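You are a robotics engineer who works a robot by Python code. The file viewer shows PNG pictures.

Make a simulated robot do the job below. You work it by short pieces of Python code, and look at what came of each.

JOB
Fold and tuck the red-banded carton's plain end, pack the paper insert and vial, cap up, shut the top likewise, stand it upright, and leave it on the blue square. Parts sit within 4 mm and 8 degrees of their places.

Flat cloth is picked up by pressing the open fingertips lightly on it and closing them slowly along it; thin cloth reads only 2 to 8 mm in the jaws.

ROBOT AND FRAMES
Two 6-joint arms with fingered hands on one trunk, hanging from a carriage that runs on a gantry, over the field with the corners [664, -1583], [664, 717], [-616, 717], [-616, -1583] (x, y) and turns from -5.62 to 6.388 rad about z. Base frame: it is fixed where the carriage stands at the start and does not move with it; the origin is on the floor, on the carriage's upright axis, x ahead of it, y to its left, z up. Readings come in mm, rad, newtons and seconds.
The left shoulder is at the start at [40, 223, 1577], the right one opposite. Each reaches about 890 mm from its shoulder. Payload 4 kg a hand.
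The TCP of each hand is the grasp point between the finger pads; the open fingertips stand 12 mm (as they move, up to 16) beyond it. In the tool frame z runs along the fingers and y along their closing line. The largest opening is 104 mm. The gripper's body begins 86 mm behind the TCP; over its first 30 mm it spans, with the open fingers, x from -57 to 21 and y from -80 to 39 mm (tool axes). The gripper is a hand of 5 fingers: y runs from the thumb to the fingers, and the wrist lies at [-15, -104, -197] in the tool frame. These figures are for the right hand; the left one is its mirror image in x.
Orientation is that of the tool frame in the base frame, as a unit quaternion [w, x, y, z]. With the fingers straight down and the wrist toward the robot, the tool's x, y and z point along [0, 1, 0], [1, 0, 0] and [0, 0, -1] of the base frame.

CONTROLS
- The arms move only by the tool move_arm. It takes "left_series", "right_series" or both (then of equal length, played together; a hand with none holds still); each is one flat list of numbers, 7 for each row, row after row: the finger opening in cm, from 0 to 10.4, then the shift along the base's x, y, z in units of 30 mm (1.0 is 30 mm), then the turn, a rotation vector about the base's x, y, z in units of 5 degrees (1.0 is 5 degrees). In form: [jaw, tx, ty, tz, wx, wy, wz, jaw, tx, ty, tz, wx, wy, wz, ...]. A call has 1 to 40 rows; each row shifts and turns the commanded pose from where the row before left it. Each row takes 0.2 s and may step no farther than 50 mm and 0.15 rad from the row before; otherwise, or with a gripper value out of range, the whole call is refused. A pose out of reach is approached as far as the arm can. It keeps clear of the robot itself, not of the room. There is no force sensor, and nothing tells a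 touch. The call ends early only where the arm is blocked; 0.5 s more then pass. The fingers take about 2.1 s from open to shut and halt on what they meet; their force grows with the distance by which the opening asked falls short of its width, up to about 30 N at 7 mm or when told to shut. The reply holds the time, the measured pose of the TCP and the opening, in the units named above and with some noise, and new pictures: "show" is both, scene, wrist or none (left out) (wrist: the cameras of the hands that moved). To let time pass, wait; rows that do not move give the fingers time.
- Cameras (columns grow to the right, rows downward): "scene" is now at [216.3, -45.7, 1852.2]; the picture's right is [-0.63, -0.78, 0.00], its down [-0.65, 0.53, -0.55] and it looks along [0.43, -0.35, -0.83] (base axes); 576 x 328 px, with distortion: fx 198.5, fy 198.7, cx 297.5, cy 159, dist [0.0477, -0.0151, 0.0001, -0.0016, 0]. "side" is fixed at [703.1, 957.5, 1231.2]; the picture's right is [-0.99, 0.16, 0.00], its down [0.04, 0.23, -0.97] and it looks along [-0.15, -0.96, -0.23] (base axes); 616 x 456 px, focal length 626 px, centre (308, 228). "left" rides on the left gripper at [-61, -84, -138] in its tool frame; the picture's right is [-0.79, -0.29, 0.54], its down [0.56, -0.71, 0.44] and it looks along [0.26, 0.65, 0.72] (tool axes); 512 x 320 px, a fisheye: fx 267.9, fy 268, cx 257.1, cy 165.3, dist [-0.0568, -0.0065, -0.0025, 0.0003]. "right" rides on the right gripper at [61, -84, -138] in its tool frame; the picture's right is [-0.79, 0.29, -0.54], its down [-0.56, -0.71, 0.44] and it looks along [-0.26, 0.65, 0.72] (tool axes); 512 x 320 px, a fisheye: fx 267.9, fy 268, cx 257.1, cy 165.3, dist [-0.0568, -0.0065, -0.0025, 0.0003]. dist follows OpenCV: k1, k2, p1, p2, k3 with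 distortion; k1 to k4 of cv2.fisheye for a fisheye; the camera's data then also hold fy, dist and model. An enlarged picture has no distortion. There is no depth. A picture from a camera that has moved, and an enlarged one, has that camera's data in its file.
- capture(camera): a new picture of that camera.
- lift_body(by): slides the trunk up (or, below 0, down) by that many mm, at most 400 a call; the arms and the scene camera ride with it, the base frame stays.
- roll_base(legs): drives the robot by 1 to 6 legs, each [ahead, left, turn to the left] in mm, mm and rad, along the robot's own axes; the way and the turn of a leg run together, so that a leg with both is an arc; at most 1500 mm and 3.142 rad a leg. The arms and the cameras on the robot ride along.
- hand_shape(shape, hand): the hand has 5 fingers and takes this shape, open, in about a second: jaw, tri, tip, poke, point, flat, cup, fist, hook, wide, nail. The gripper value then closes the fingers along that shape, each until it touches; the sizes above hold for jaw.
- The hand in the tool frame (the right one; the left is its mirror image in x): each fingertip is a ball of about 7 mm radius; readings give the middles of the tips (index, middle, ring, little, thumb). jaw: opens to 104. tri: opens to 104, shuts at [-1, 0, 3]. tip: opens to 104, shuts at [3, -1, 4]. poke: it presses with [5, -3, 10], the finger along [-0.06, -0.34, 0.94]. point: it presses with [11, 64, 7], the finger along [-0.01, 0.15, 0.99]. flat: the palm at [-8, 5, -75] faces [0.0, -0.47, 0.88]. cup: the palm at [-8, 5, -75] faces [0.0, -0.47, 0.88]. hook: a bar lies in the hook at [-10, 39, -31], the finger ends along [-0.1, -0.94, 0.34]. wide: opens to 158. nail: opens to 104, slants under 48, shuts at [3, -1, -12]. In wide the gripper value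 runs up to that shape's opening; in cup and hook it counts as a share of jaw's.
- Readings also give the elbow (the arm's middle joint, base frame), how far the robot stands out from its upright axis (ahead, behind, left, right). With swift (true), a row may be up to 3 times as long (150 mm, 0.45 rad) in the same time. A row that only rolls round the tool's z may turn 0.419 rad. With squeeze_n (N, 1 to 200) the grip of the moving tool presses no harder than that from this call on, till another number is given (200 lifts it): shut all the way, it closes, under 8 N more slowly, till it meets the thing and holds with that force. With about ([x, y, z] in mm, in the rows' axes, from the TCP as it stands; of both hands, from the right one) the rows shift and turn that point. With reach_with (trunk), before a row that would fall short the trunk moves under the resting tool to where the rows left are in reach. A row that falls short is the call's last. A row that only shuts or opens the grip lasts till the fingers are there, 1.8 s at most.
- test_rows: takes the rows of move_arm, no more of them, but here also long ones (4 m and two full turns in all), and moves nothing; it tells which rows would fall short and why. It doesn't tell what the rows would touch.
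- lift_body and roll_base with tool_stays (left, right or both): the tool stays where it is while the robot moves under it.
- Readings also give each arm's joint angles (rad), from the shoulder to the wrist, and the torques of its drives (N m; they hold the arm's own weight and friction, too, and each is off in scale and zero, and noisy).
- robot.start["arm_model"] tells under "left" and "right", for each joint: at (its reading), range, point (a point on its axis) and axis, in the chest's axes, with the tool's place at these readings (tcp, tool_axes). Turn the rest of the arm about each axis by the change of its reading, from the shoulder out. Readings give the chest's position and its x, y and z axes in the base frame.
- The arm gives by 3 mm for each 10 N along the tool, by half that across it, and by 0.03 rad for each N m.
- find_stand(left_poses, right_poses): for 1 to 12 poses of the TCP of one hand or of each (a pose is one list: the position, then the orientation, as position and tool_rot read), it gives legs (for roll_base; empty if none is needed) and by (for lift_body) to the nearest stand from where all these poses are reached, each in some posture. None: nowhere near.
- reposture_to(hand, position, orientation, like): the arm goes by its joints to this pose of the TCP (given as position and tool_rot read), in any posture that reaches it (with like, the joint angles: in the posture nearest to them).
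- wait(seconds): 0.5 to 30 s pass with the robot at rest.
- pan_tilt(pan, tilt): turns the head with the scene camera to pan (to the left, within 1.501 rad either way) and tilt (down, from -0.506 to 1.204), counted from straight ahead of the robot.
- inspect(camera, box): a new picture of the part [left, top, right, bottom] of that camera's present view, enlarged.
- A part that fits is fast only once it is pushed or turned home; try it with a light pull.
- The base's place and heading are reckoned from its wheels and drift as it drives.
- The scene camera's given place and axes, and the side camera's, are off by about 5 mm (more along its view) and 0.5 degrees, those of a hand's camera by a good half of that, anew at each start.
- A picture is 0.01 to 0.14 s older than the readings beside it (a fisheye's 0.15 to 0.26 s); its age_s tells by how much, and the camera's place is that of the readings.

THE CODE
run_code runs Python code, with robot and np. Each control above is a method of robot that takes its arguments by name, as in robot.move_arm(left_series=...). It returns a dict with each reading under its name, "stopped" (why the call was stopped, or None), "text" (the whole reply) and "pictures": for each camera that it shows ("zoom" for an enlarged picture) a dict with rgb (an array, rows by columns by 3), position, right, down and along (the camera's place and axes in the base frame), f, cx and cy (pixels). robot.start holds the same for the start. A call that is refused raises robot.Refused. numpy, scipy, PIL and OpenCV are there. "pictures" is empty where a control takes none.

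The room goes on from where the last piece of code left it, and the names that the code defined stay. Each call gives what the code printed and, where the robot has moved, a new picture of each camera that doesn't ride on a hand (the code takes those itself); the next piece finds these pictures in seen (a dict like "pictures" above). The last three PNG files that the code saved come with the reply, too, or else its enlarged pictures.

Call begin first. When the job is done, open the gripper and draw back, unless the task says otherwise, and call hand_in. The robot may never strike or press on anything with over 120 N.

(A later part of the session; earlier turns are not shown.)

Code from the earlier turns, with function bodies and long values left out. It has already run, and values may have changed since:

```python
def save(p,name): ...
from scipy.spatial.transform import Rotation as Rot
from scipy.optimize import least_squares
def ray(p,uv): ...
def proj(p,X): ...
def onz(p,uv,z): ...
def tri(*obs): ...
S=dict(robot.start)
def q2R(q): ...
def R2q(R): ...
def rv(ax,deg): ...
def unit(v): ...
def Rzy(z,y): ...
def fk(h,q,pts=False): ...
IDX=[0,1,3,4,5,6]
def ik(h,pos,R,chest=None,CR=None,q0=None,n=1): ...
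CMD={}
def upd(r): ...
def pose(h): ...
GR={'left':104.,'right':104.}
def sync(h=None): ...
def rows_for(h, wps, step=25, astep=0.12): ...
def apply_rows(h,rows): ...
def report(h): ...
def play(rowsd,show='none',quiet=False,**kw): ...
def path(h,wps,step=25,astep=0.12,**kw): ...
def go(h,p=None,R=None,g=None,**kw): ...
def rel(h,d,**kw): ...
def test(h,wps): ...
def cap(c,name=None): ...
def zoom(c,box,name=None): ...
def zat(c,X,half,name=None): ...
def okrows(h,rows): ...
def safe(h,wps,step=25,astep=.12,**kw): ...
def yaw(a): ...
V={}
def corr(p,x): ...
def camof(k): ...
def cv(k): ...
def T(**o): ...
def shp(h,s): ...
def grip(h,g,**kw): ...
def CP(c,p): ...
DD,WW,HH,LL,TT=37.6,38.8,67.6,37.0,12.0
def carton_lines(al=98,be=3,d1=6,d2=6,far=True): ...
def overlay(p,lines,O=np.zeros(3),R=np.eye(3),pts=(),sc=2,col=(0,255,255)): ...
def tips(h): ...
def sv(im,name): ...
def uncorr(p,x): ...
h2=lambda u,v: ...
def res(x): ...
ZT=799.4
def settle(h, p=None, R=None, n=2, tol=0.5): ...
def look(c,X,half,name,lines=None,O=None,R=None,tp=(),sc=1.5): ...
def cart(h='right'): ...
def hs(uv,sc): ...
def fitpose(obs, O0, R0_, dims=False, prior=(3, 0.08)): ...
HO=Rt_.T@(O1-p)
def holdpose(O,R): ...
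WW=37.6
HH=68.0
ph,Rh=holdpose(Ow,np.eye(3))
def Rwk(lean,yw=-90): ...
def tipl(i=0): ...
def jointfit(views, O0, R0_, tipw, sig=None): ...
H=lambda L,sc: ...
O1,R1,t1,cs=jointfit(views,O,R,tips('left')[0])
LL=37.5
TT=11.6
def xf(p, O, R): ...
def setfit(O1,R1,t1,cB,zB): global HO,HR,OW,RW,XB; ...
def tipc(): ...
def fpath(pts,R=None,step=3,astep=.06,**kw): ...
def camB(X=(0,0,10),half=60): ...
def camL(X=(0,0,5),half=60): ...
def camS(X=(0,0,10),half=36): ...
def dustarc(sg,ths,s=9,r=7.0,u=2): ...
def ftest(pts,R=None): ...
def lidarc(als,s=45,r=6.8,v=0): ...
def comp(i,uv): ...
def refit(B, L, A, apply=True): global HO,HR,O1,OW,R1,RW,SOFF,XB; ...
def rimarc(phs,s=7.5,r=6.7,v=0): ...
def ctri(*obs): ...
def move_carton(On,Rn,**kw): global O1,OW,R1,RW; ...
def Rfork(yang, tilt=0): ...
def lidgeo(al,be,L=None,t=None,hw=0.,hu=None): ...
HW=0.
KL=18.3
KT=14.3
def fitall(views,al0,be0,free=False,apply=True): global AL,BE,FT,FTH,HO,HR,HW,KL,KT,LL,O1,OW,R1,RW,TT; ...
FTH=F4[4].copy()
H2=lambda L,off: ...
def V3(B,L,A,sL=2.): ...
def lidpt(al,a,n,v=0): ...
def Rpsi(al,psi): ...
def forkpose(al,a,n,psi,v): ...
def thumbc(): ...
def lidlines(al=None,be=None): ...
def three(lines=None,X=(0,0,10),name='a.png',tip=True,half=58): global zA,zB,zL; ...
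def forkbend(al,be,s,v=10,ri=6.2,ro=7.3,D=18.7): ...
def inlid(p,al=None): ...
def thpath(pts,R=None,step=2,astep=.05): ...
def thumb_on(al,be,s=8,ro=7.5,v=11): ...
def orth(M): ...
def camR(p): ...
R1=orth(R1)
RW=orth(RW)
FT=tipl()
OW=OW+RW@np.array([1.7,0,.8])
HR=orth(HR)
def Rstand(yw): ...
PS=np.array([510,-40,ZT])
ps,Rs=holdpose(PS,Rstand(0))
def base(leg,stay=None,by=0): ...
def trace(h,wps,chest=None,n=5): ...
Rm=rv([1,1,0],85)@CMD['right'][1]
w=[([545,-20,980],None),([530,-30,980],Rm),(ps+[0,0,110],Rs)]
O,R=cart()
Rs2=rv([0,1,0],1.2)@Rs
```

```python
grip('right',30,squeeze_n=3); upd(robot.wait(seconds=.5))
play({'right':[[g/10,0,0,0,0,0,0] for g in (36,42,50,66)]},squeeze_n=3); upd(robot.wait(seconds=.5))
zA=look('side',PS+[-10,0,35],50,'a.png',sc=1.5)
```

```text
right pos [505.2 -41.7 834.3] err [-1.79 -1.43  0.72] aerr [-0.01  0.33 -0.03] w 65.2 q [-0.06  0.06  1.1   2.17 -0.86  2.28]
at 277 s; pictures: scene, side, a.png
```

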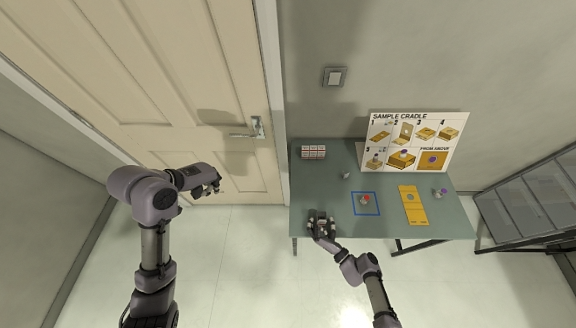

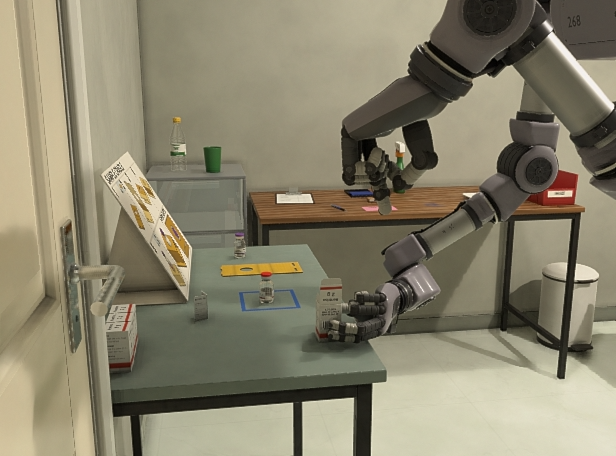

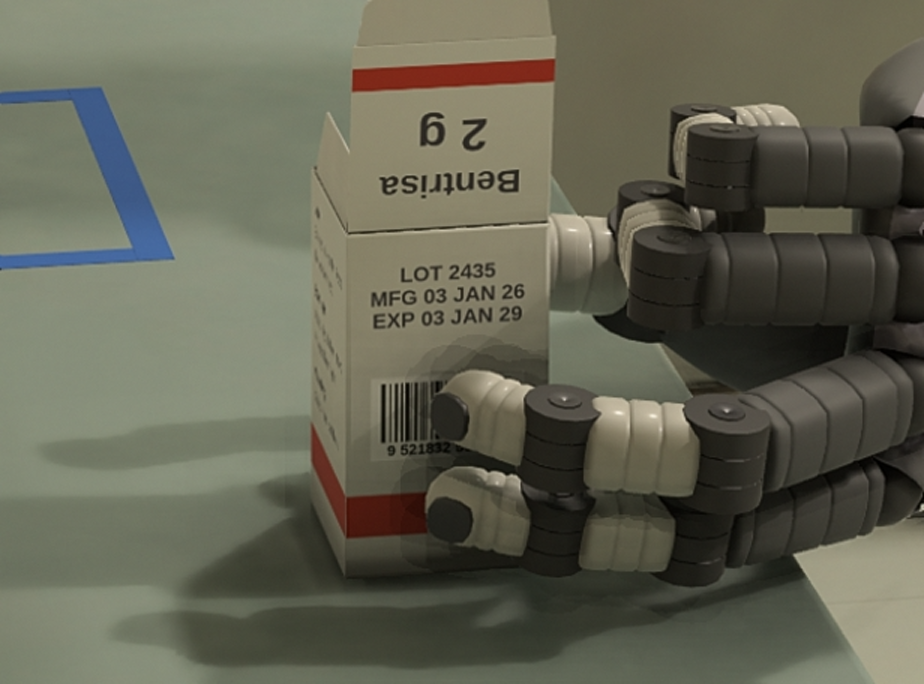

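```python
p,R=CMD['right']
safe('right',[(p+[-55,0,3],None)],step=10)
safe('right',[(p+[-60,-40,60],None),([440,-130,1000],None),([470,-170,1010],Rm),([520,-200,1010],Rh),([540,-230,1020],yaw(45))],step=25,astep=.13)
def Rhold(h,yw,th):
    # glass hold, index side up, pitched th down; yw=0: left hand points to -y, right hand to +y
    sg=1 if h=='right' else -1
    z=np.array([0,sg*np.cos(np.radians(th)),-np.sin(np.radians(th))]); return rv([0,0,1],yw)@Rzy(z,[1,0,0])
def q2min(q): return -0.12-0.35*np.clip(q[0],0,.45)
def evalst(chest,poses):
    out=[]
    for h,p,R,q0 in poses:
        q,e,m=ik(h,p,R,chest=chest,q0=q0); out.append((e,q[1]-q2min(q),2.0-abs(q[5]),q[3]-.5,q))
    return out
CW=np.array([570,-50,ZT])
qL=[.2,0,0,1.3,1.5,-1,0]; qR=[.4,0,0,1.3,.6,-1.5,-1]
poses=[('left',CW+[0,0,46],Rhold('left',-8,20),qL),('right',CW+[-3,-16,77],yaw(82),qR),('right',CW+[0,0,130],yaw(82),qR),('right',CW+[0,0,80],yaw(45),qR),('right',CW+[0,0,150],yaw(45),qR),
 ('right',[721,-180,845],yaw(23),qR),('right',[595,-247,856],yaw(45),qR)]
res_=[]
for cx in (20,60,100,140):
  for cy in (-40,-10,20,50):
    for cz in (1250,1300,1350,1400):
        o=evalst([cx,cy,cz],poses)
        if max(x[0] for x in o)<1e-3: res_.append((min(min(x[1]*2,x[2],x[3]) for x in o),cx,cy,cz,[round(float(x[1]),2) for x in o]))
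for r_ in sorted(res_,reverse=True)[:6]: print(r_)
```

```text
right pos [451.8 -40.2 836.3] err [-0.19  0.07 -0.28] aerr [-0.01  0.33 -0.03] w 65.3 q [-0.22  0.06  1.26  2.19 -0.86  2.28]
right pos [ 537.8 -229.3 1020.1] err [-2.2  0.7  0.1] aerr [-0.02  0.26 -0.28] w 65.6 q [ 0.2   0.38  1.9   0.8  -1.54 -0.55]
(np.float64(-0.05992829300836888), 20, 50, 1350, [0.0, 0.17, 0.12, -0.01, -0.03, 0.28, 0.5])
(np.float64(-0.14716076154483632), 20, 50, 1300, [-0.07, 0.16, 0.11, -0.03, -0.03, 0.28, 0.53])
(np.float64(-0.19502612397991426), 60, 50, 1400, [0.01, 0.13, 0.09, -0.06, -0.1, 0.28, 0.46])
(np.float64(-0.2225969171857789), 20, 20, 1350, [0.05, 0.1, 0.05, -0.09, -0.11, 0.23, 0.43])
(np.float64(-0.22578186575752507), 60, 50, 1350, [-0.08, 0.12, 0.08, -0.09, -0.11, 0.28, 0.49])
(np.float64(-0.23735652302649024), 20, 20, 1300, [-0.02, 0.09, 0.04, -0.11, -0.12, 0.23, 0.45])
at 288 s; pictures: scene, side
```

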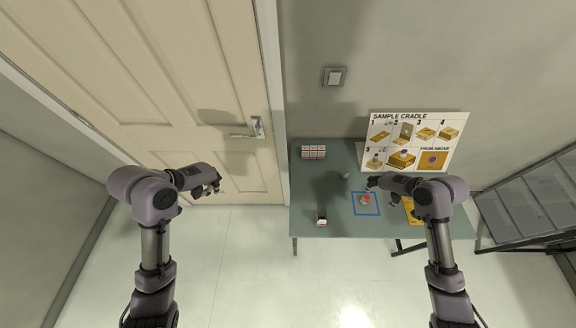

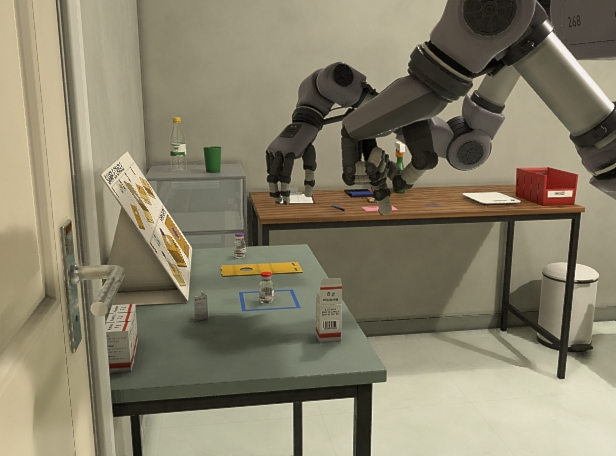

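```python
def Rlean(yw,ln): return yaw(yw)@rv([0,1,0],ln)   # lean toward the little finger of the right hand
print(Rlean(0,20)@[-15,-104,-197])
res_=[]
for wx,ay in ((600,-15),(630,-15),(630,0),(630,-25)):
  CW=np.array([wx,-40,ZT])
  poses=[('left',CW+[0,0,46],Rhold('left',ay,20),qL),('right',CW+[-3,-16,77],yaw(90+ay),qR),('right',CW+[0,0,130],yaw(90+ay),qR),('right',CW+[0,0,80],Rlean(45+ay,20),qR),('right',CW+[0,0,150],Rlean(45+ay,20),qR),
  ('right',[721,-180,845],yaw(23),qR),('right',[595,-247,856],Rlean(45,20),qR)]
  for cx in (20,60,100):
    for cy in (0,25,50):
      for cz in (1270,1310,1350):
        o=evalst([cx,cy,cz],poses)
        if max(x[0] for x in o)<1e-3: res_.append((round(min(min(x[1]*2,x[2],x[3]) for x in o),2),wx,ay,cx,cy,cz,[round(float(x[1]),2) for x in o],[round(float(x[3]),2) for x in o]))
for r_ in sorted(res_,reverse=True)[:8]: print(r_)
```

```text
[-104.    -81.47  179.99]
(np.float64(0.13), 630, -15, 20, 50, 1270, [0.06, 0.15, 0.11, 0.13, 0.12, 0.28, 0.61], [0.36, 0.75, 0.82, 0.89, 1.01, 0.47, 0.72])
(np.float64(0.13), 600, -15, 60, 50, 1350, [0.07, 0.12, 0.08, 0.07, 0.06, 0.28, 0.61], [0.39, 0.92, 1.03, 1.03, 1.19, 0.49, 0.69])
(np.float64(0.13), 600, -15, 20, 50, 1310, [0.07, 0.14, 0.1, 0.13, 0.11, 0.28, 0.59], [0.35, 0.82, 0.91, 0.95, 1.09, 0.33, 0.59])
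(np.float64(0.12), 630, 0, 20, 25, 1350, [0.09, 0.13, 0.09, 0.14, 0.13, 0.24, 0.53], [0.24, 0.26, 0.44, 0.47, 0.69, 0.12, 0.48])
(np.float64(0.12), 630, -15, 60, 50, 1310, [0.06, 0.14, 0.09, 0.11, 0.1, 0.28, 0.64], [0.44, 0.88, 0.96, 1.0, 1.14, 0.63, 0.83])
(np.float64(0.11), 630, -15, 20, 25, 1270, [0.1, 0.1, 0.05, 0.08, 0.06, 0.24, 0.57], [0.4, 0.73, 0.8, 0.88, 0.99, 0.48, 0.77])
(np.float64(0.1), 630, 0, 20, 50, 1350, [0.06, 0.17, 0.14, 0.19, 0.18, 0.28, 0.57], [0.17, 0.28, 0.46, 0.48, 0.71, 0.1, 0.41])
(np.float64(0.1), 630, 0, 20, 0, 1350, [0.13, 0.09, 0.05, 0.1, 0.08, 0.2, 0.49], [0.29, 0.22, 0.4, 0.45, 0.67, 0.12, 0.53])
at 288 s; pictures: none, as the robot has not moved
```

```python
rel('right',[0,0,40],quiet=True)
base([-50,-95,0],None,by=-70)
shp('left','tri'); grip('left',70,squeeze_n=6)
RL0=Rhold('left',0,20)
CS=np.array([510,-40,ZT])
print(ik('left',CS+[0,3,47],RL0,q0=qL))
safe('left',[(CS+[0,130,120],RL0),(CS+[0,62,62],RL0)],step=20); upd(robot.wait(seconds=.5))
RT=np.c_[[0,-1,0],[1,0,0],[0,0,1.]]; OT=CS+[0,0,HH+.5]
zL=look('left',OT+[0,0,-15],75,'a.png',carton_lines(),OT,RT,sc=2)
zA=look('side',OT+[0,0,-15],50,'b.png',carton_lines(),OT,RT,sc=2)
```

```text
chest [-11.7, -30.3, 1346.2]
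(array([ 0.14, -0.13,  0.  ,  1.36,  1.14, -0.88, -0.08]), np.float64(1.0370187673991624e-12), np.float64(0.26658611506653174))
left pos [506.6  22.9 860.7] err [-3.4  0.9 -0.7] aerr [-0.01  0.07 -0.05] w 72.5 q [ 0.11 -0.    1.44  1.23 -0.92 -0.02]
at 300 s; pictures: scene, side, a.png, b.png
```

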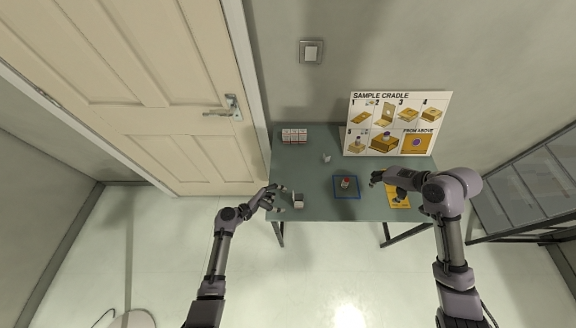

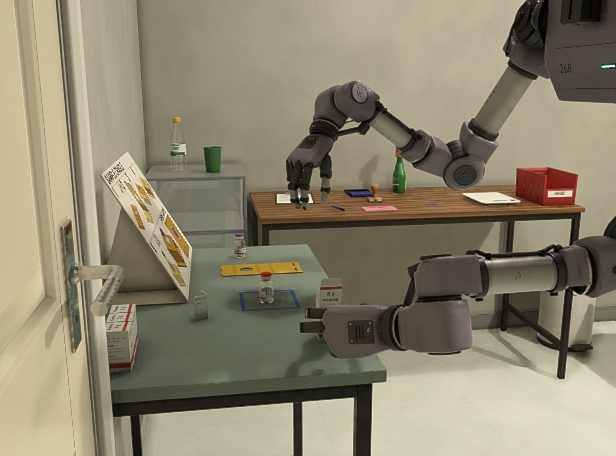

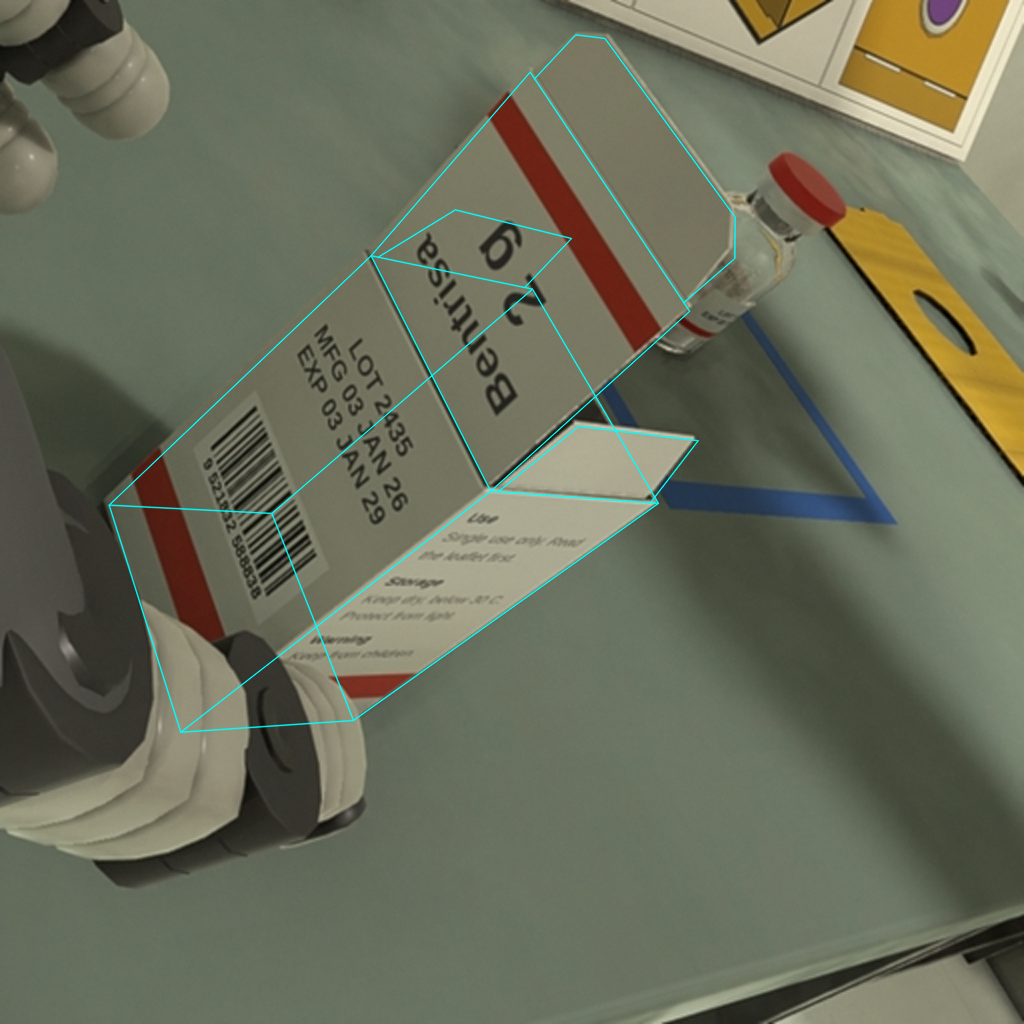

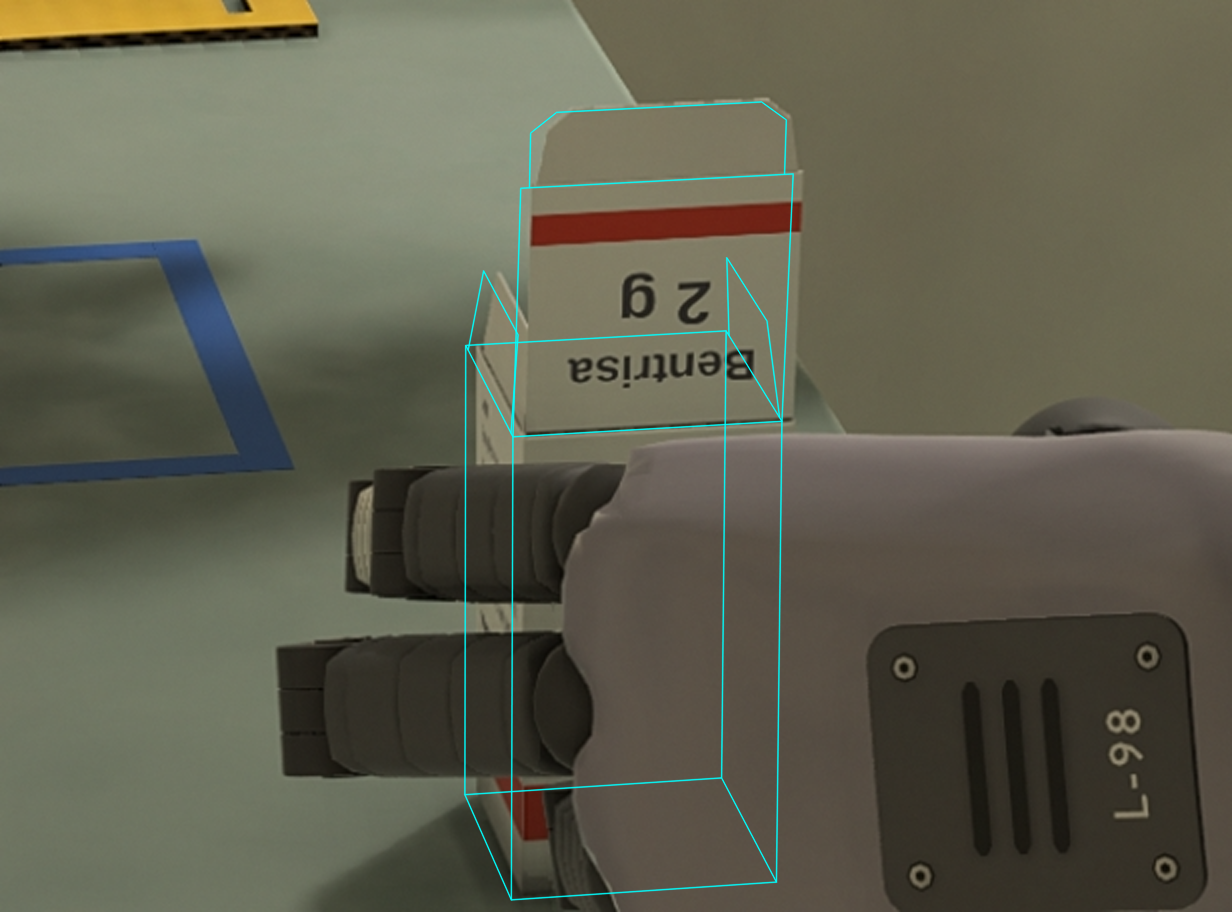

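```python
safe('left',[(CS+[0,30,50],RL0),(CS+[0,4,47],RL0)],step=6); upd(robot.wait(seconds=.5))
grip('left',46,squeeze_n=6); grip('left',26,squeeze_n=6); upd(robot.wait(seconds=1)); print(S['left_gripper_width'],S['left_fingertips'])
zL=look('left',OT+[0,0,-10],80,'a.png',carton_lines(),OT,RT,sc=1.5)
zC=look('scene',OT,25,'b.png',sc=1.5)
```

```text
left pos [509.9 -34.4 846.3] err [-0.1  1.6 -0.1] aerr [ 0.04  0.02 -0.11] w 72.5 q [ 0.14 -0.13  1.35  1.15 -0.88 -0.08]
33.6 [[-7.9, 22.2, 4.0], [9.8, 23.3, 4.0], [27.0, -5.0, -65.4], [43.6, -7.7, -69.7], [0.1, -24.5, 3.3]]
at 307 s; pictures: scene, side, a.png, b.png
```

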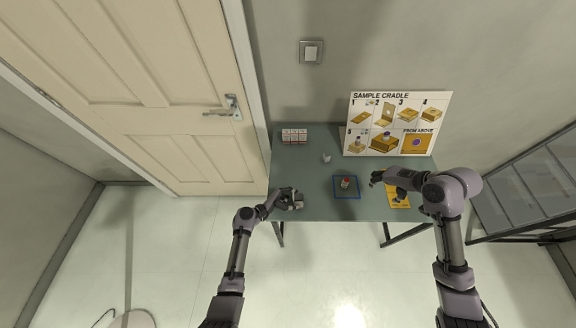

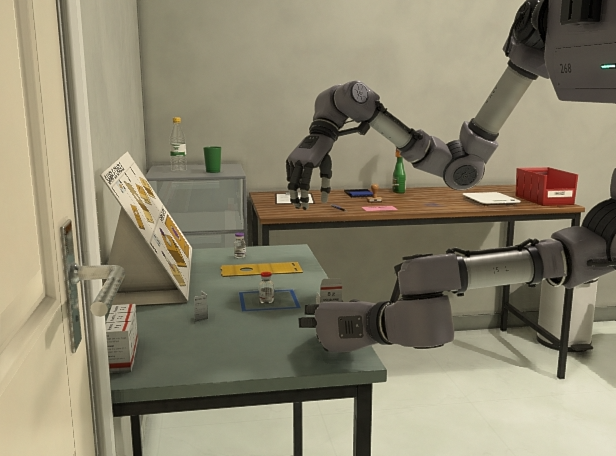

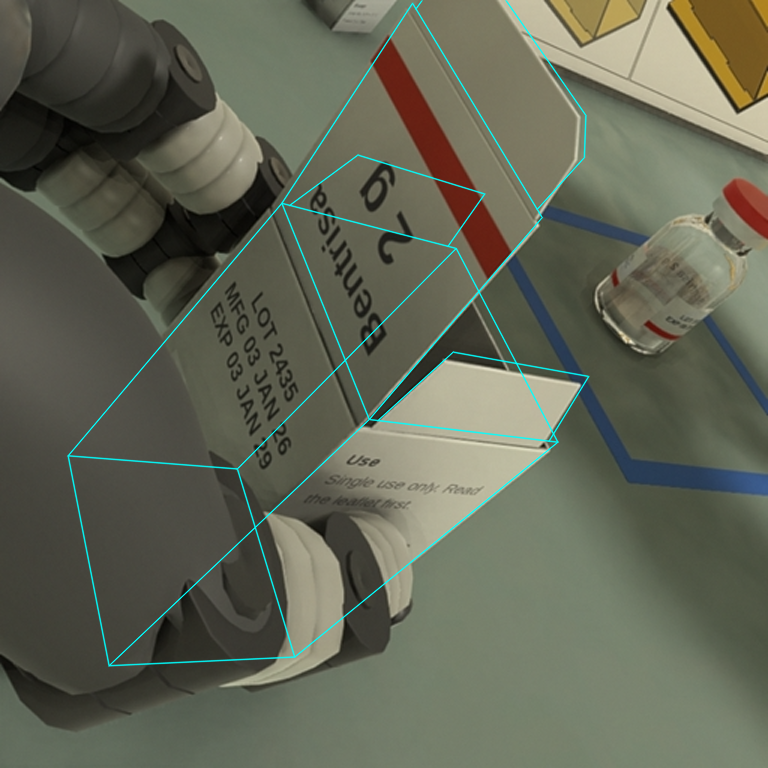

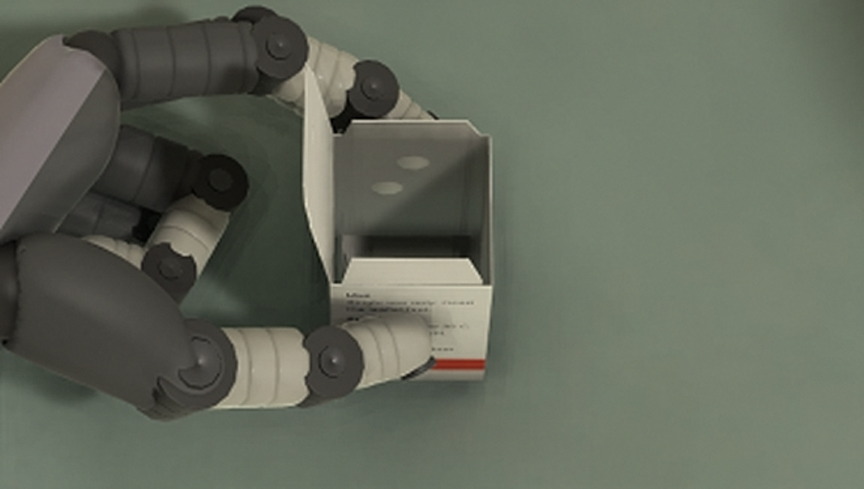

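```python
pL=CMD['left'][0].copy()
rel('left',[0,0,12],step=4,quiet=True); rel('right',[0,0,30],quiet=True)
base([50,0,0],'left',by=-25)
AY=-8.5; CW=np.array([610,-30,ZT]); RL1=Rhold('left',AY,20); pL1=CW+rv([0,0,1],AY)@(pL-CS)
safe('left',[(pL1+[0,0,12],RL1)],step=12)
base([0,80,0],'left')
safe('left',[(pL1+[0,0,12],RL1),(pL1+[0,0,0],RL1)],step=2); upd(robot.wait(seconds=.5))
RT=rv([0,0,1],AY)@np.c_[[0,-1,0],[1,0,0],[0,0,1.]]; OT=CW+[0,0,HH+.5]
shp('right','poke'); GR['right']=104.; grip('right',104); upd(robot.wait(seconds=.5)); FR=np.array(S['right_fingertips'][0]); print(FR)
Rp=rv([0,0,1],AY)@rv([1,0,0],24)@yaw(90)
safe('right',[(OT+[0,-70,90]-Rp@FR,Rp),(OT+[0,-35,30]-Rp@FR,Rp)],step=15); upd(robot.wait(seconds=.5))
tp=[(tips('right')[0],6.6)]
zB=look('left',OT,70,'a.png',carton_lines(),OT,RT,tp,sc=1.5); zL=look('right',OT+[0,-5,-5],70,'b.png',carton_lines(),OT,RT,tp,sc=1.5); zA=look('side',OT,45,'c.png',carton_lines(),OT,RT,tp)
```

```text
chest [37.9, -31.5, 1323.3]
left pos [609.5 -25.4 858.9] err [-1.09  0.64  0.5 ] aerr [0.15 0.11 0.2 ] w 34.2 q [ 0.37 -0.07  1.16  1.2  -1.03 -0.08]
chest [37.2, 50.4, 1324.3]
left pos [610.1 -27.9 846.4] err [-0.49 -1.86 -0.  ] aerr [0.12 0.3  0.17] w 34.4 q [ 0.41 -0.22  1.02  1.11 -0.92 -0.15]
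[ 4.5 -2.2  2.1]
right pos [616.2 -62.3 899. ] err [ 1.58  2.22 -1.71] aerr [ 0.29 -0.21  0.02] w 0.0 q [ 0.56  0.08  1.24  1.12 -1.57 -1.31]
at 327 s; pictures: scene, side, a.png, b.png, c.png
```

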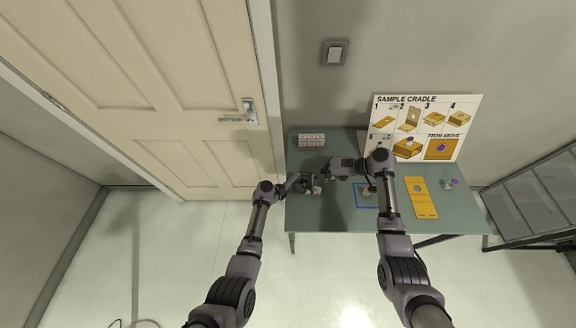

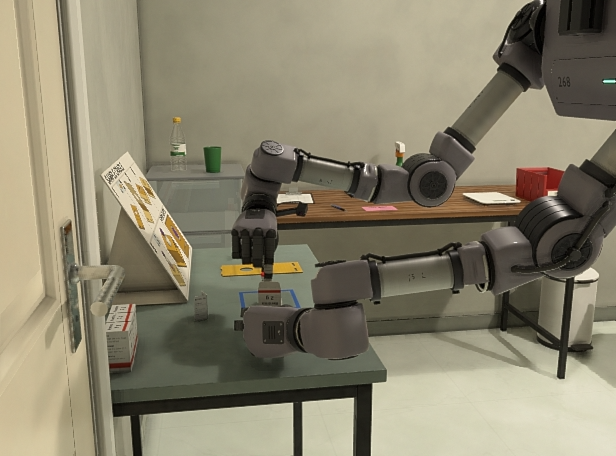

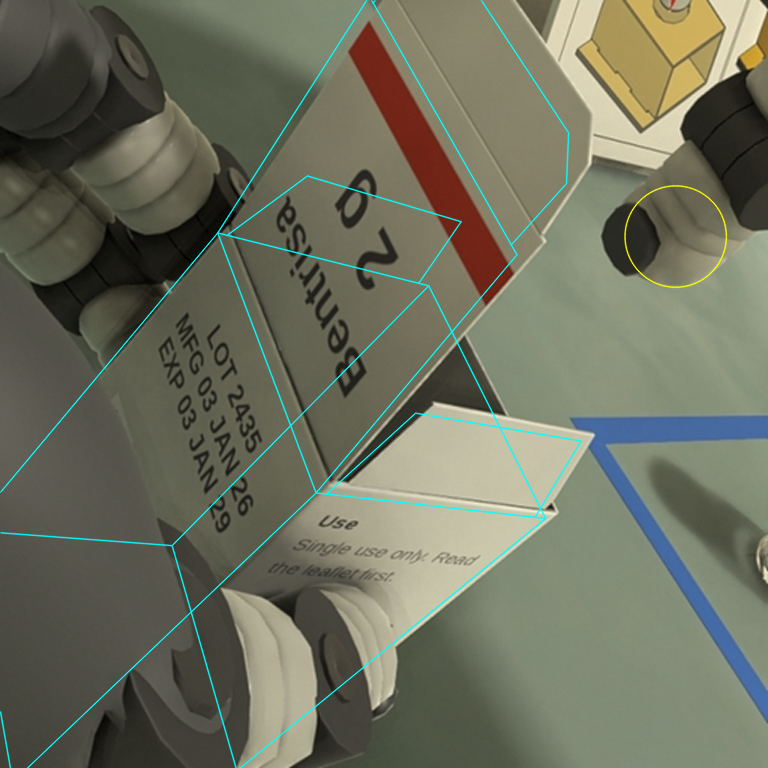

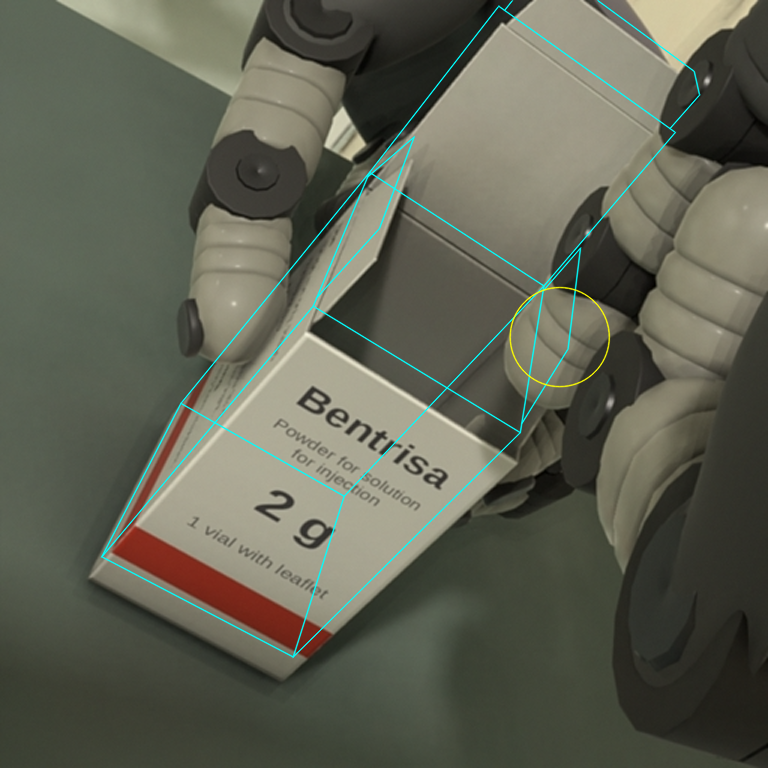

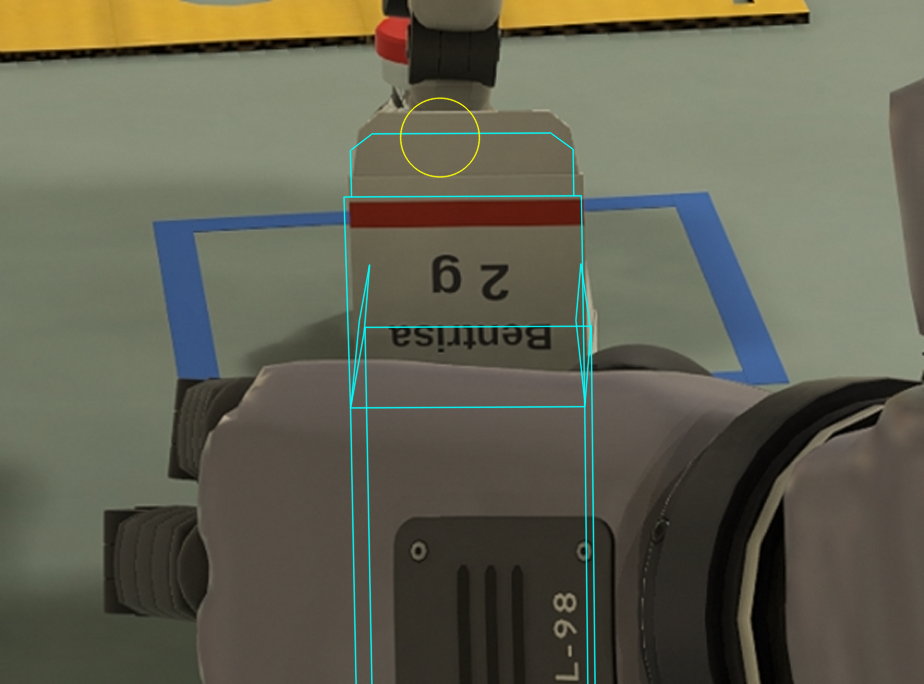

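```python
WK,HD='right','left'
def cart():
    p,R=pose(HD); return p+R@HO, R@HR
def tipc(): return RW.T@(CMD[WK][0]+CMD[WK][1]@FT-OW)
def thumbc(): return RW.T@(CMD[WK][0]+CMD[WK][1]@FTH-OW)
def fpath(pts,R=None,step=3,astep=.06,**kw):
    R=CMD[WK][1] if R is None else R
    return safe(WK,[(OW+RW@np.array(p,float)-R@FT,R) for p in pts],step=step,astep=astep,quiet=True,**kw)
def thpath(pts,R=None,step=2,astep=.05):
    R=CMD[WK][1] if R is None else R
    return safe(WK,[(OW+RW@np.array(p,float)-R@FTH,R) for p in pts],step=step,astep=astep,quiet=True)
def camB(X=(0,0,10),half=60):
    O,R=cart(); z=CP(HD,zat(HD,O+R@np.array(X,float),half)); return xf(z,O,R)
def camL(X=(0,0,5),half=60):
    z=CP(WK,zat(WK,OW+RW@np.array(X,float),half)); p,R=pose(WK); z=xf(z,p,R)
    pc,Rc_=CMD[WK]; z=xf(z,-Rc_.T@pc,Rc_.T); return xf(z,OW,RW)
def three(lines=None,X=(0,0,10),name='a.png',tip=True,half=58):
    global zB,zL,zA
    upd(robot.wait(seconds=.5)); upd(robot.wait(seconds=.5))
    zB=camB(X,half); zL=camL(X,half); zA=camS(X,half*.62); tp=[(tipc(),6.6)] if tip else []
    if tip and S[WK+'_shape'] in('tip','tri'): tp.append((thumbc(),8.))
    ims=[overlay(z,lines or [],pts=tp,sc=1.25) for z in(zB,zL)]
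    s=overlay(zA,lines or [],pts=tp,sc=640/456)[:640,112:752]
    im=np.hstack(ims+[s]); 
    if name: sv(im,name)
def fitall(views,al0,be0,free=False,apply=True,sO=4):
    global HO,HR,OW,RW,O1,R1,LL,TT,HW,KL,KT,FT,FTH,AL,BE
    pc,Rc_=CMD[WK]; t0=tipc(); th0=thumbc(); n=len(views)
    def cams(x): return [corr(v[0],x[19+6*i:25+6*i]) for i,v in enumerate(views)]
    def f(x):
        R=Rot.from_rotvec(x[3:6]).as_matrix(); O=x[:3]; o=[]
        C,Tp=lidgeo(al0+x[12],be0+x[13],LL+x[14],TT+x[15],HW+x[16])
        for p,v in zip(cams(x),views):
            for k,uv in v[2]:
                w=1.
                if k=='tip': X=t0+x[6:9];w=1.5
                elif k=='thumb': X=th0+x[6:9]+x[9:12];w=2.
                elif k[0]=='c': X=O+R@(C+[0,k[1]*(KL+x[17]),0])
                elif k[0]=='t': X=O+R@(Tp+[0,k[1]*(KT+x[18]),0])
                else: X=O+R@np.array([k[0]*DD/2,k[1]*WW/2,-k[2]*HH])
                o.append((proj(p,X)[0]-uv)/w)
        pr=[np.r_[x[19+6*i:22+6*i]/v[1],x[22+6*i:25+6*i]/.003] for i,v in enumerate(views)]
        return np.r_[np.concatenate(o),x[:3]/sO,x[3:6]/.06,x[6:9]/2.5,x[9:12]/.8,x[12:14]/30,x[14:19]/(1. if free else .05),np.concatenate(pr)]
    s=least_squares(f,np.zeros(19+6*n)); x=s.x; m=sum(len(v[2]) for v in views)*2
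    O=x[:3]; R=Rot.from_rotvec(x[3:6]).as_matrix(); tc=R.T@(t0+x[6:9]-O); thc=R.T@(th0+x[6:9]+x[9:12]-O)
    AL,BE=al0+x[12],be0+x[13]; C,Tp=lidgeo(AL,BE,LL+x[14],TT+x[15],HW+x[16])
    print('O',O,'rot',np.degrees(x[3:6]),'tip',tc,'(was',t0,') thumb',thc); print('al,be %.1f %.1f'%(AL,BE),'C',C,'T',Tp); print('res',s.fun[:m].round(1))
    if not apply: return
    FTH=FTH+Rc_.T@RW@x[9:12]
    tw=OW+RW@t0; RW=orth(RW@R); OW=tw-RW@tc
    for v,c in zip(views,cams(x)):
        z=v[0]; cc=xf(c,O,R); D=camR(z).T@camR(cc); d=z['position']-D@cc['position']
        if z is zB: HO=HO+HR@d; HR=orth(HR@D)
        if z is zA: O1=O1+R1@d; R1=orth(R1@D)
    print('OW',OW,'up',RW[:,2])
def setframe(O,R):
    global OW,RW,O1,R1,HO,HR
    OW=np.array(O,float);RW=R.copy();O1=OW.copy();R1=R.copy(); p,Rt=pose(HD); HO=Rt.T@(OW-p); HR=Rt.T@R
# let the carton settle on the table, then hold it lightly
play({'left':[[g/10,0,0,0,0,0,0] for g in (36,42)]},squeeze_n=2); upd(robot.wait(seconds=.5))
grip('left',30,squeeze_n=2); upd(robot.wait(seconds=1.5)); print(S['left_gripper_width'],S['left_fingertips'])
FT=FR.copy(); FTH=np.array(S['right_fingertips'][4]); setframe(OT+[0,-2,0],RT)
three(None,X=(0,0,-2),half=72)
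```

```text
left pos [610.  -28.  846.8] err [-0.59 -1.96  0.4 ] aerr [0.16 0.21 0.33] w 41.5 q [ 0.41 -0.22  1.02  1.11 -0.92 -0.15]
36.5 [[-8.0, 23.5, 2.9], [10.1, 24.3, 3.4], [25.6, -7.1, -57.5], [41.7, -8.8, -65.0], [0.1, -26.0, 3.6]]
at 333 s; pictures: scene, side, a.png
```

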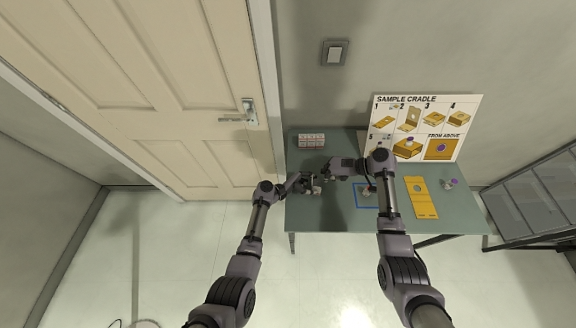

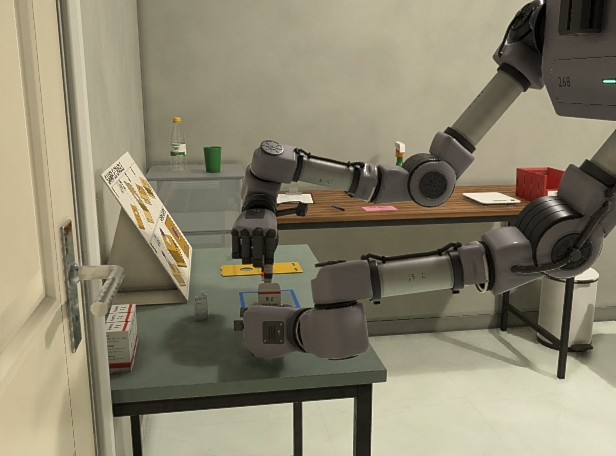

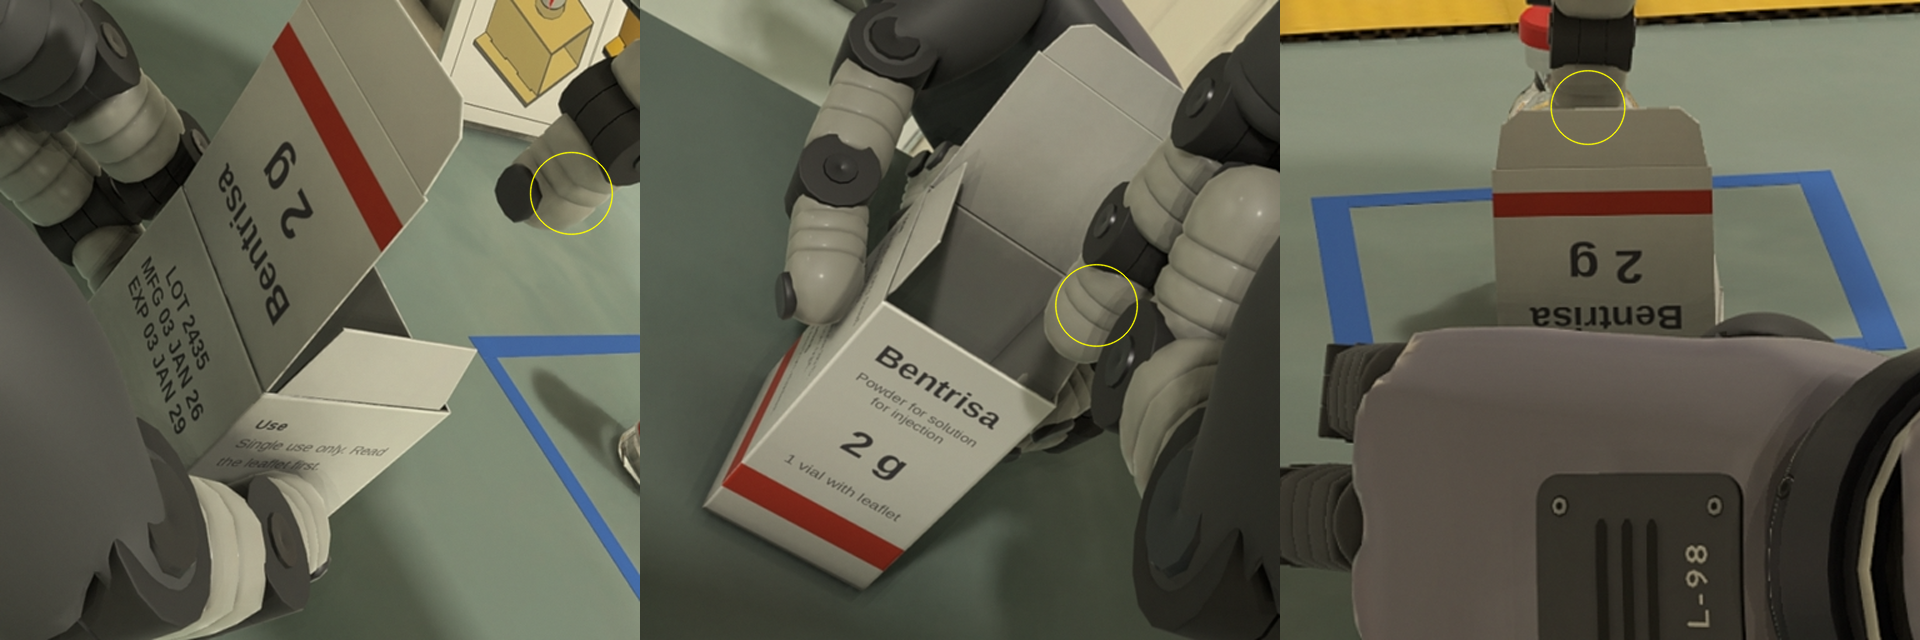

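```python
fitall(V3([((-1,1,0),(181,187)),((-1,-1,0),(263,393)),((1,-1,0),(451,411)),(('c',-1),(427,201)),(('t',-1),(462,97)),('tip',(540,186))],
 [((1,-1,0),(885,304)),((1,1,0),(1056,403)),((1,-1,1),(703,506)),((1,1,1),(862,590)),(('c',-1),(1038,51)),('tip',(1085,322))],
 [(('c',1),(1492,170)),(('c',-1),(1713,169)),(('t',1),(1521,111)),(('t',-1),(1681,109))]),98,3)
fpath([(0,0,34),lidpt(AL,33,10,0)],step=5)
fpath([lidpt(a,33,7.2,0) for a in (100,110,120,128)],step=3)
fpath([lidpt(128,33,12,0),(0,0,24),(0,0,9)],step=5)
three(None,X=(0,0,8),half=66,name='a.png')
def flare(sg,ths,s=9,r=6.8,u=-1): return [(u,sg*(18.3+s*np.sin(np.radians(t))-r*np.cos(np.radians(t))),s*np.cos(np.radians(t))+r*np.sin(np.radians(t))) for t in ths]
fpath(flare(1,[-5,10,25,42]),step=2); fpath([(0,0,12)],step=4)
fpath(flare(-1,[-5,10,25,42]),step=2); fpath([(0,0,14),(25,0,35)],step=5)
three(None,X=(0,0,8),half=66,name='b.png')
```

```text
O [-1.25  0.   -0.16] rot [-0.66 -1.02  0.52] tip [30.84  5.99 27.56] (was [32.64  4.88 30.  ] ) thumb [49.    3.77 66.72]
al,be 97.0 2.4 C [-23.09   0.    37.79] T [-23.97   0.    48.58]
res [ 0.7  0.5  0.8  1.  -1.3 -0.5 -0.3 -0.8  0.2 -0.2  0.2  0.3 -0.5 -2.6 -0.8  1.2  0.8  1.3  0.8 -0.5 -0.3  0.6  0.3  0.  -0.   0.7  0.2 -1.3  1.3
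  0.6 -1.6  0.1]
OW [607.96 -34.07 869.87] up [0.01 0.02 1.  ]
at 351 s; pictures: scene, side, a.png, b.png
```

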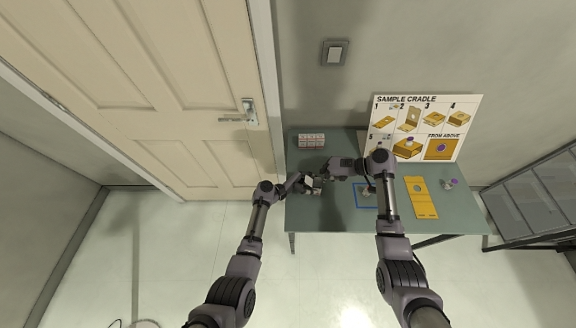

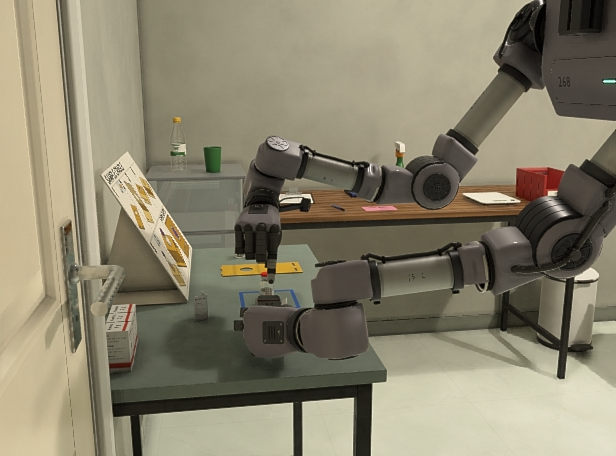

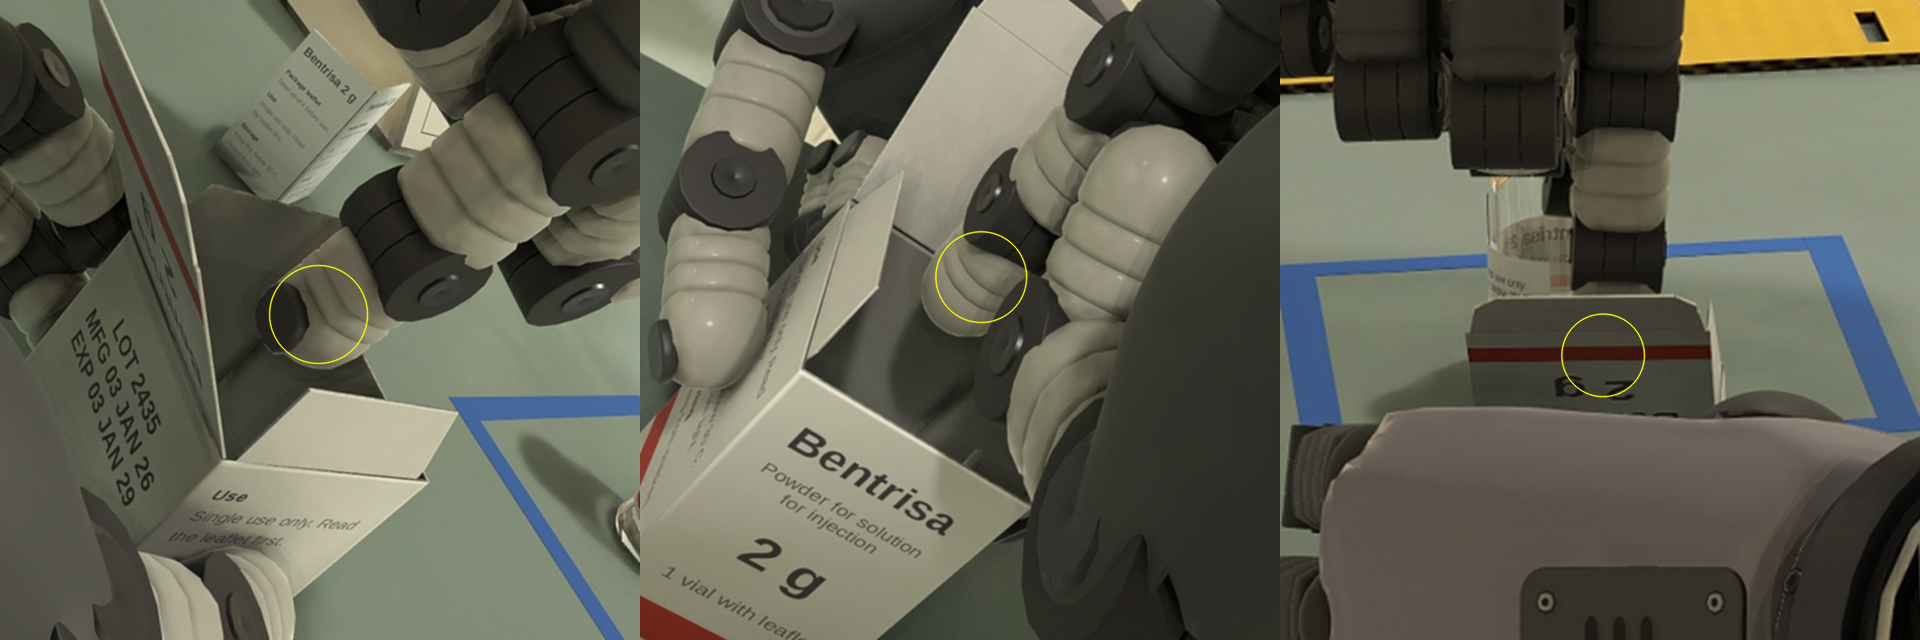

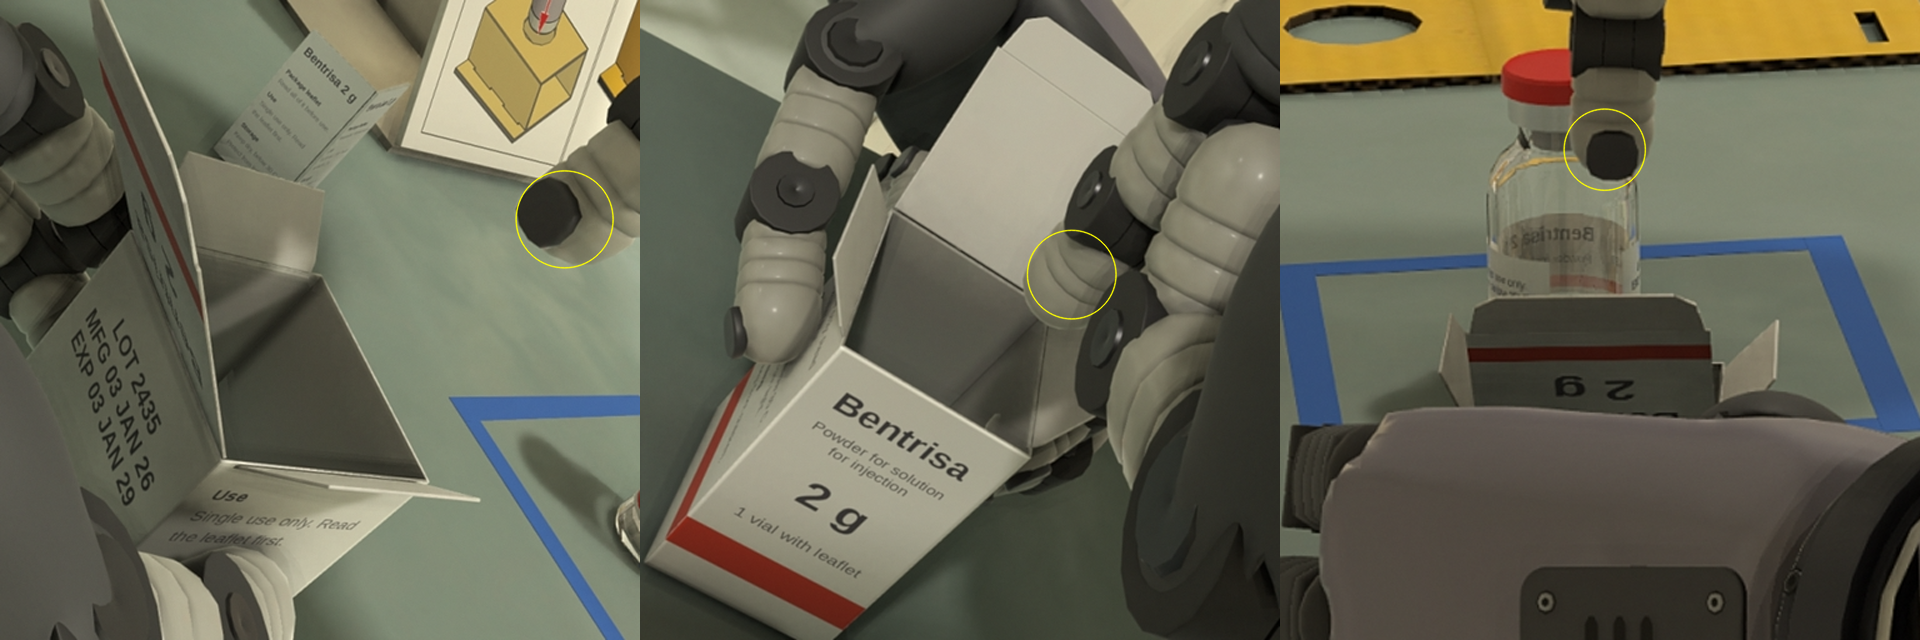

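```python
OW=OW+RW@np.array([0,1.5,0])
fpath([(0,0,24),(0,0,11)],step=6); fpath(flare(1,[10,25,46]),step=2); fpath([(0,0,14),(25,0,45)],step=5)
sd=CP('side',cap('side'))
c0=onz(CP('left',V['L3i']),(152,75),ZT); print('sign corner',c0,onz(sd,(188,302),ZT))
o,d=ray(sd,(101,172)); print('sign top',o+d*(c0[1]-o[1])/d[1])
safe('right',[([640,-130,960],yaw(60))],step=20)
shp('right','tip'); grip('right',24,squeeze_n=2)
safe('right',[([700,-180,905],yaw(23))],step=20); upd(robot.wait(seconds=.5)); upd(robot.wait(seconds=.5))
IC=np.array([715.4,-166.5,ZT]); 
def ins_lines(c,a1=-67.3,a2=25.5,l1=26,l2=25,h=48):
    c=np.array(c,float); L=[]
    for a,l in((a1,l1),(a2,l2)):
        e=c+l*np.array([np.cos(np.radians(a)),np.sin(np.radians(a)),0]); L.append(np.array([c,e,e+[0,0,h],c+[0,0,h],c]))
    return L
zL=look('right',IC+[5,-5,30],55,'a.png',ins_lines(IC),sc=2); zA=look('side',IC+[5,-5,35],36,'b.png',ins_lines(IC),sc=1.5); zB=look('left',IC+[5,-5,30],36,'c.png',ins_lines(IC),sc=1.5)
```

```text
sign corner [ 758.81 -261.97  799.4 ] [ 753.62 -266.37  799.4 ]
sign top [ 903.25 -261.97 1069.07]
right pos [ 641.  -128.5  959.4] err [ 1.   1.5 -0.6] aerr [-0.03 -0.11 -0.13] w 0.0 q [ 0.61  0.01  1.47  0.56 -1.7  -0.86]
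right pos [ 700. -178.  904.] err [ 0.  2. -1.] aerr [-0.13 -0.19  0.1 ] w 24.9 q [ 0.61  0.    1.24  0.25 -1.25 -0.41]
at 367 s; pictures: scene, side, a.png, b.png, c.png
```

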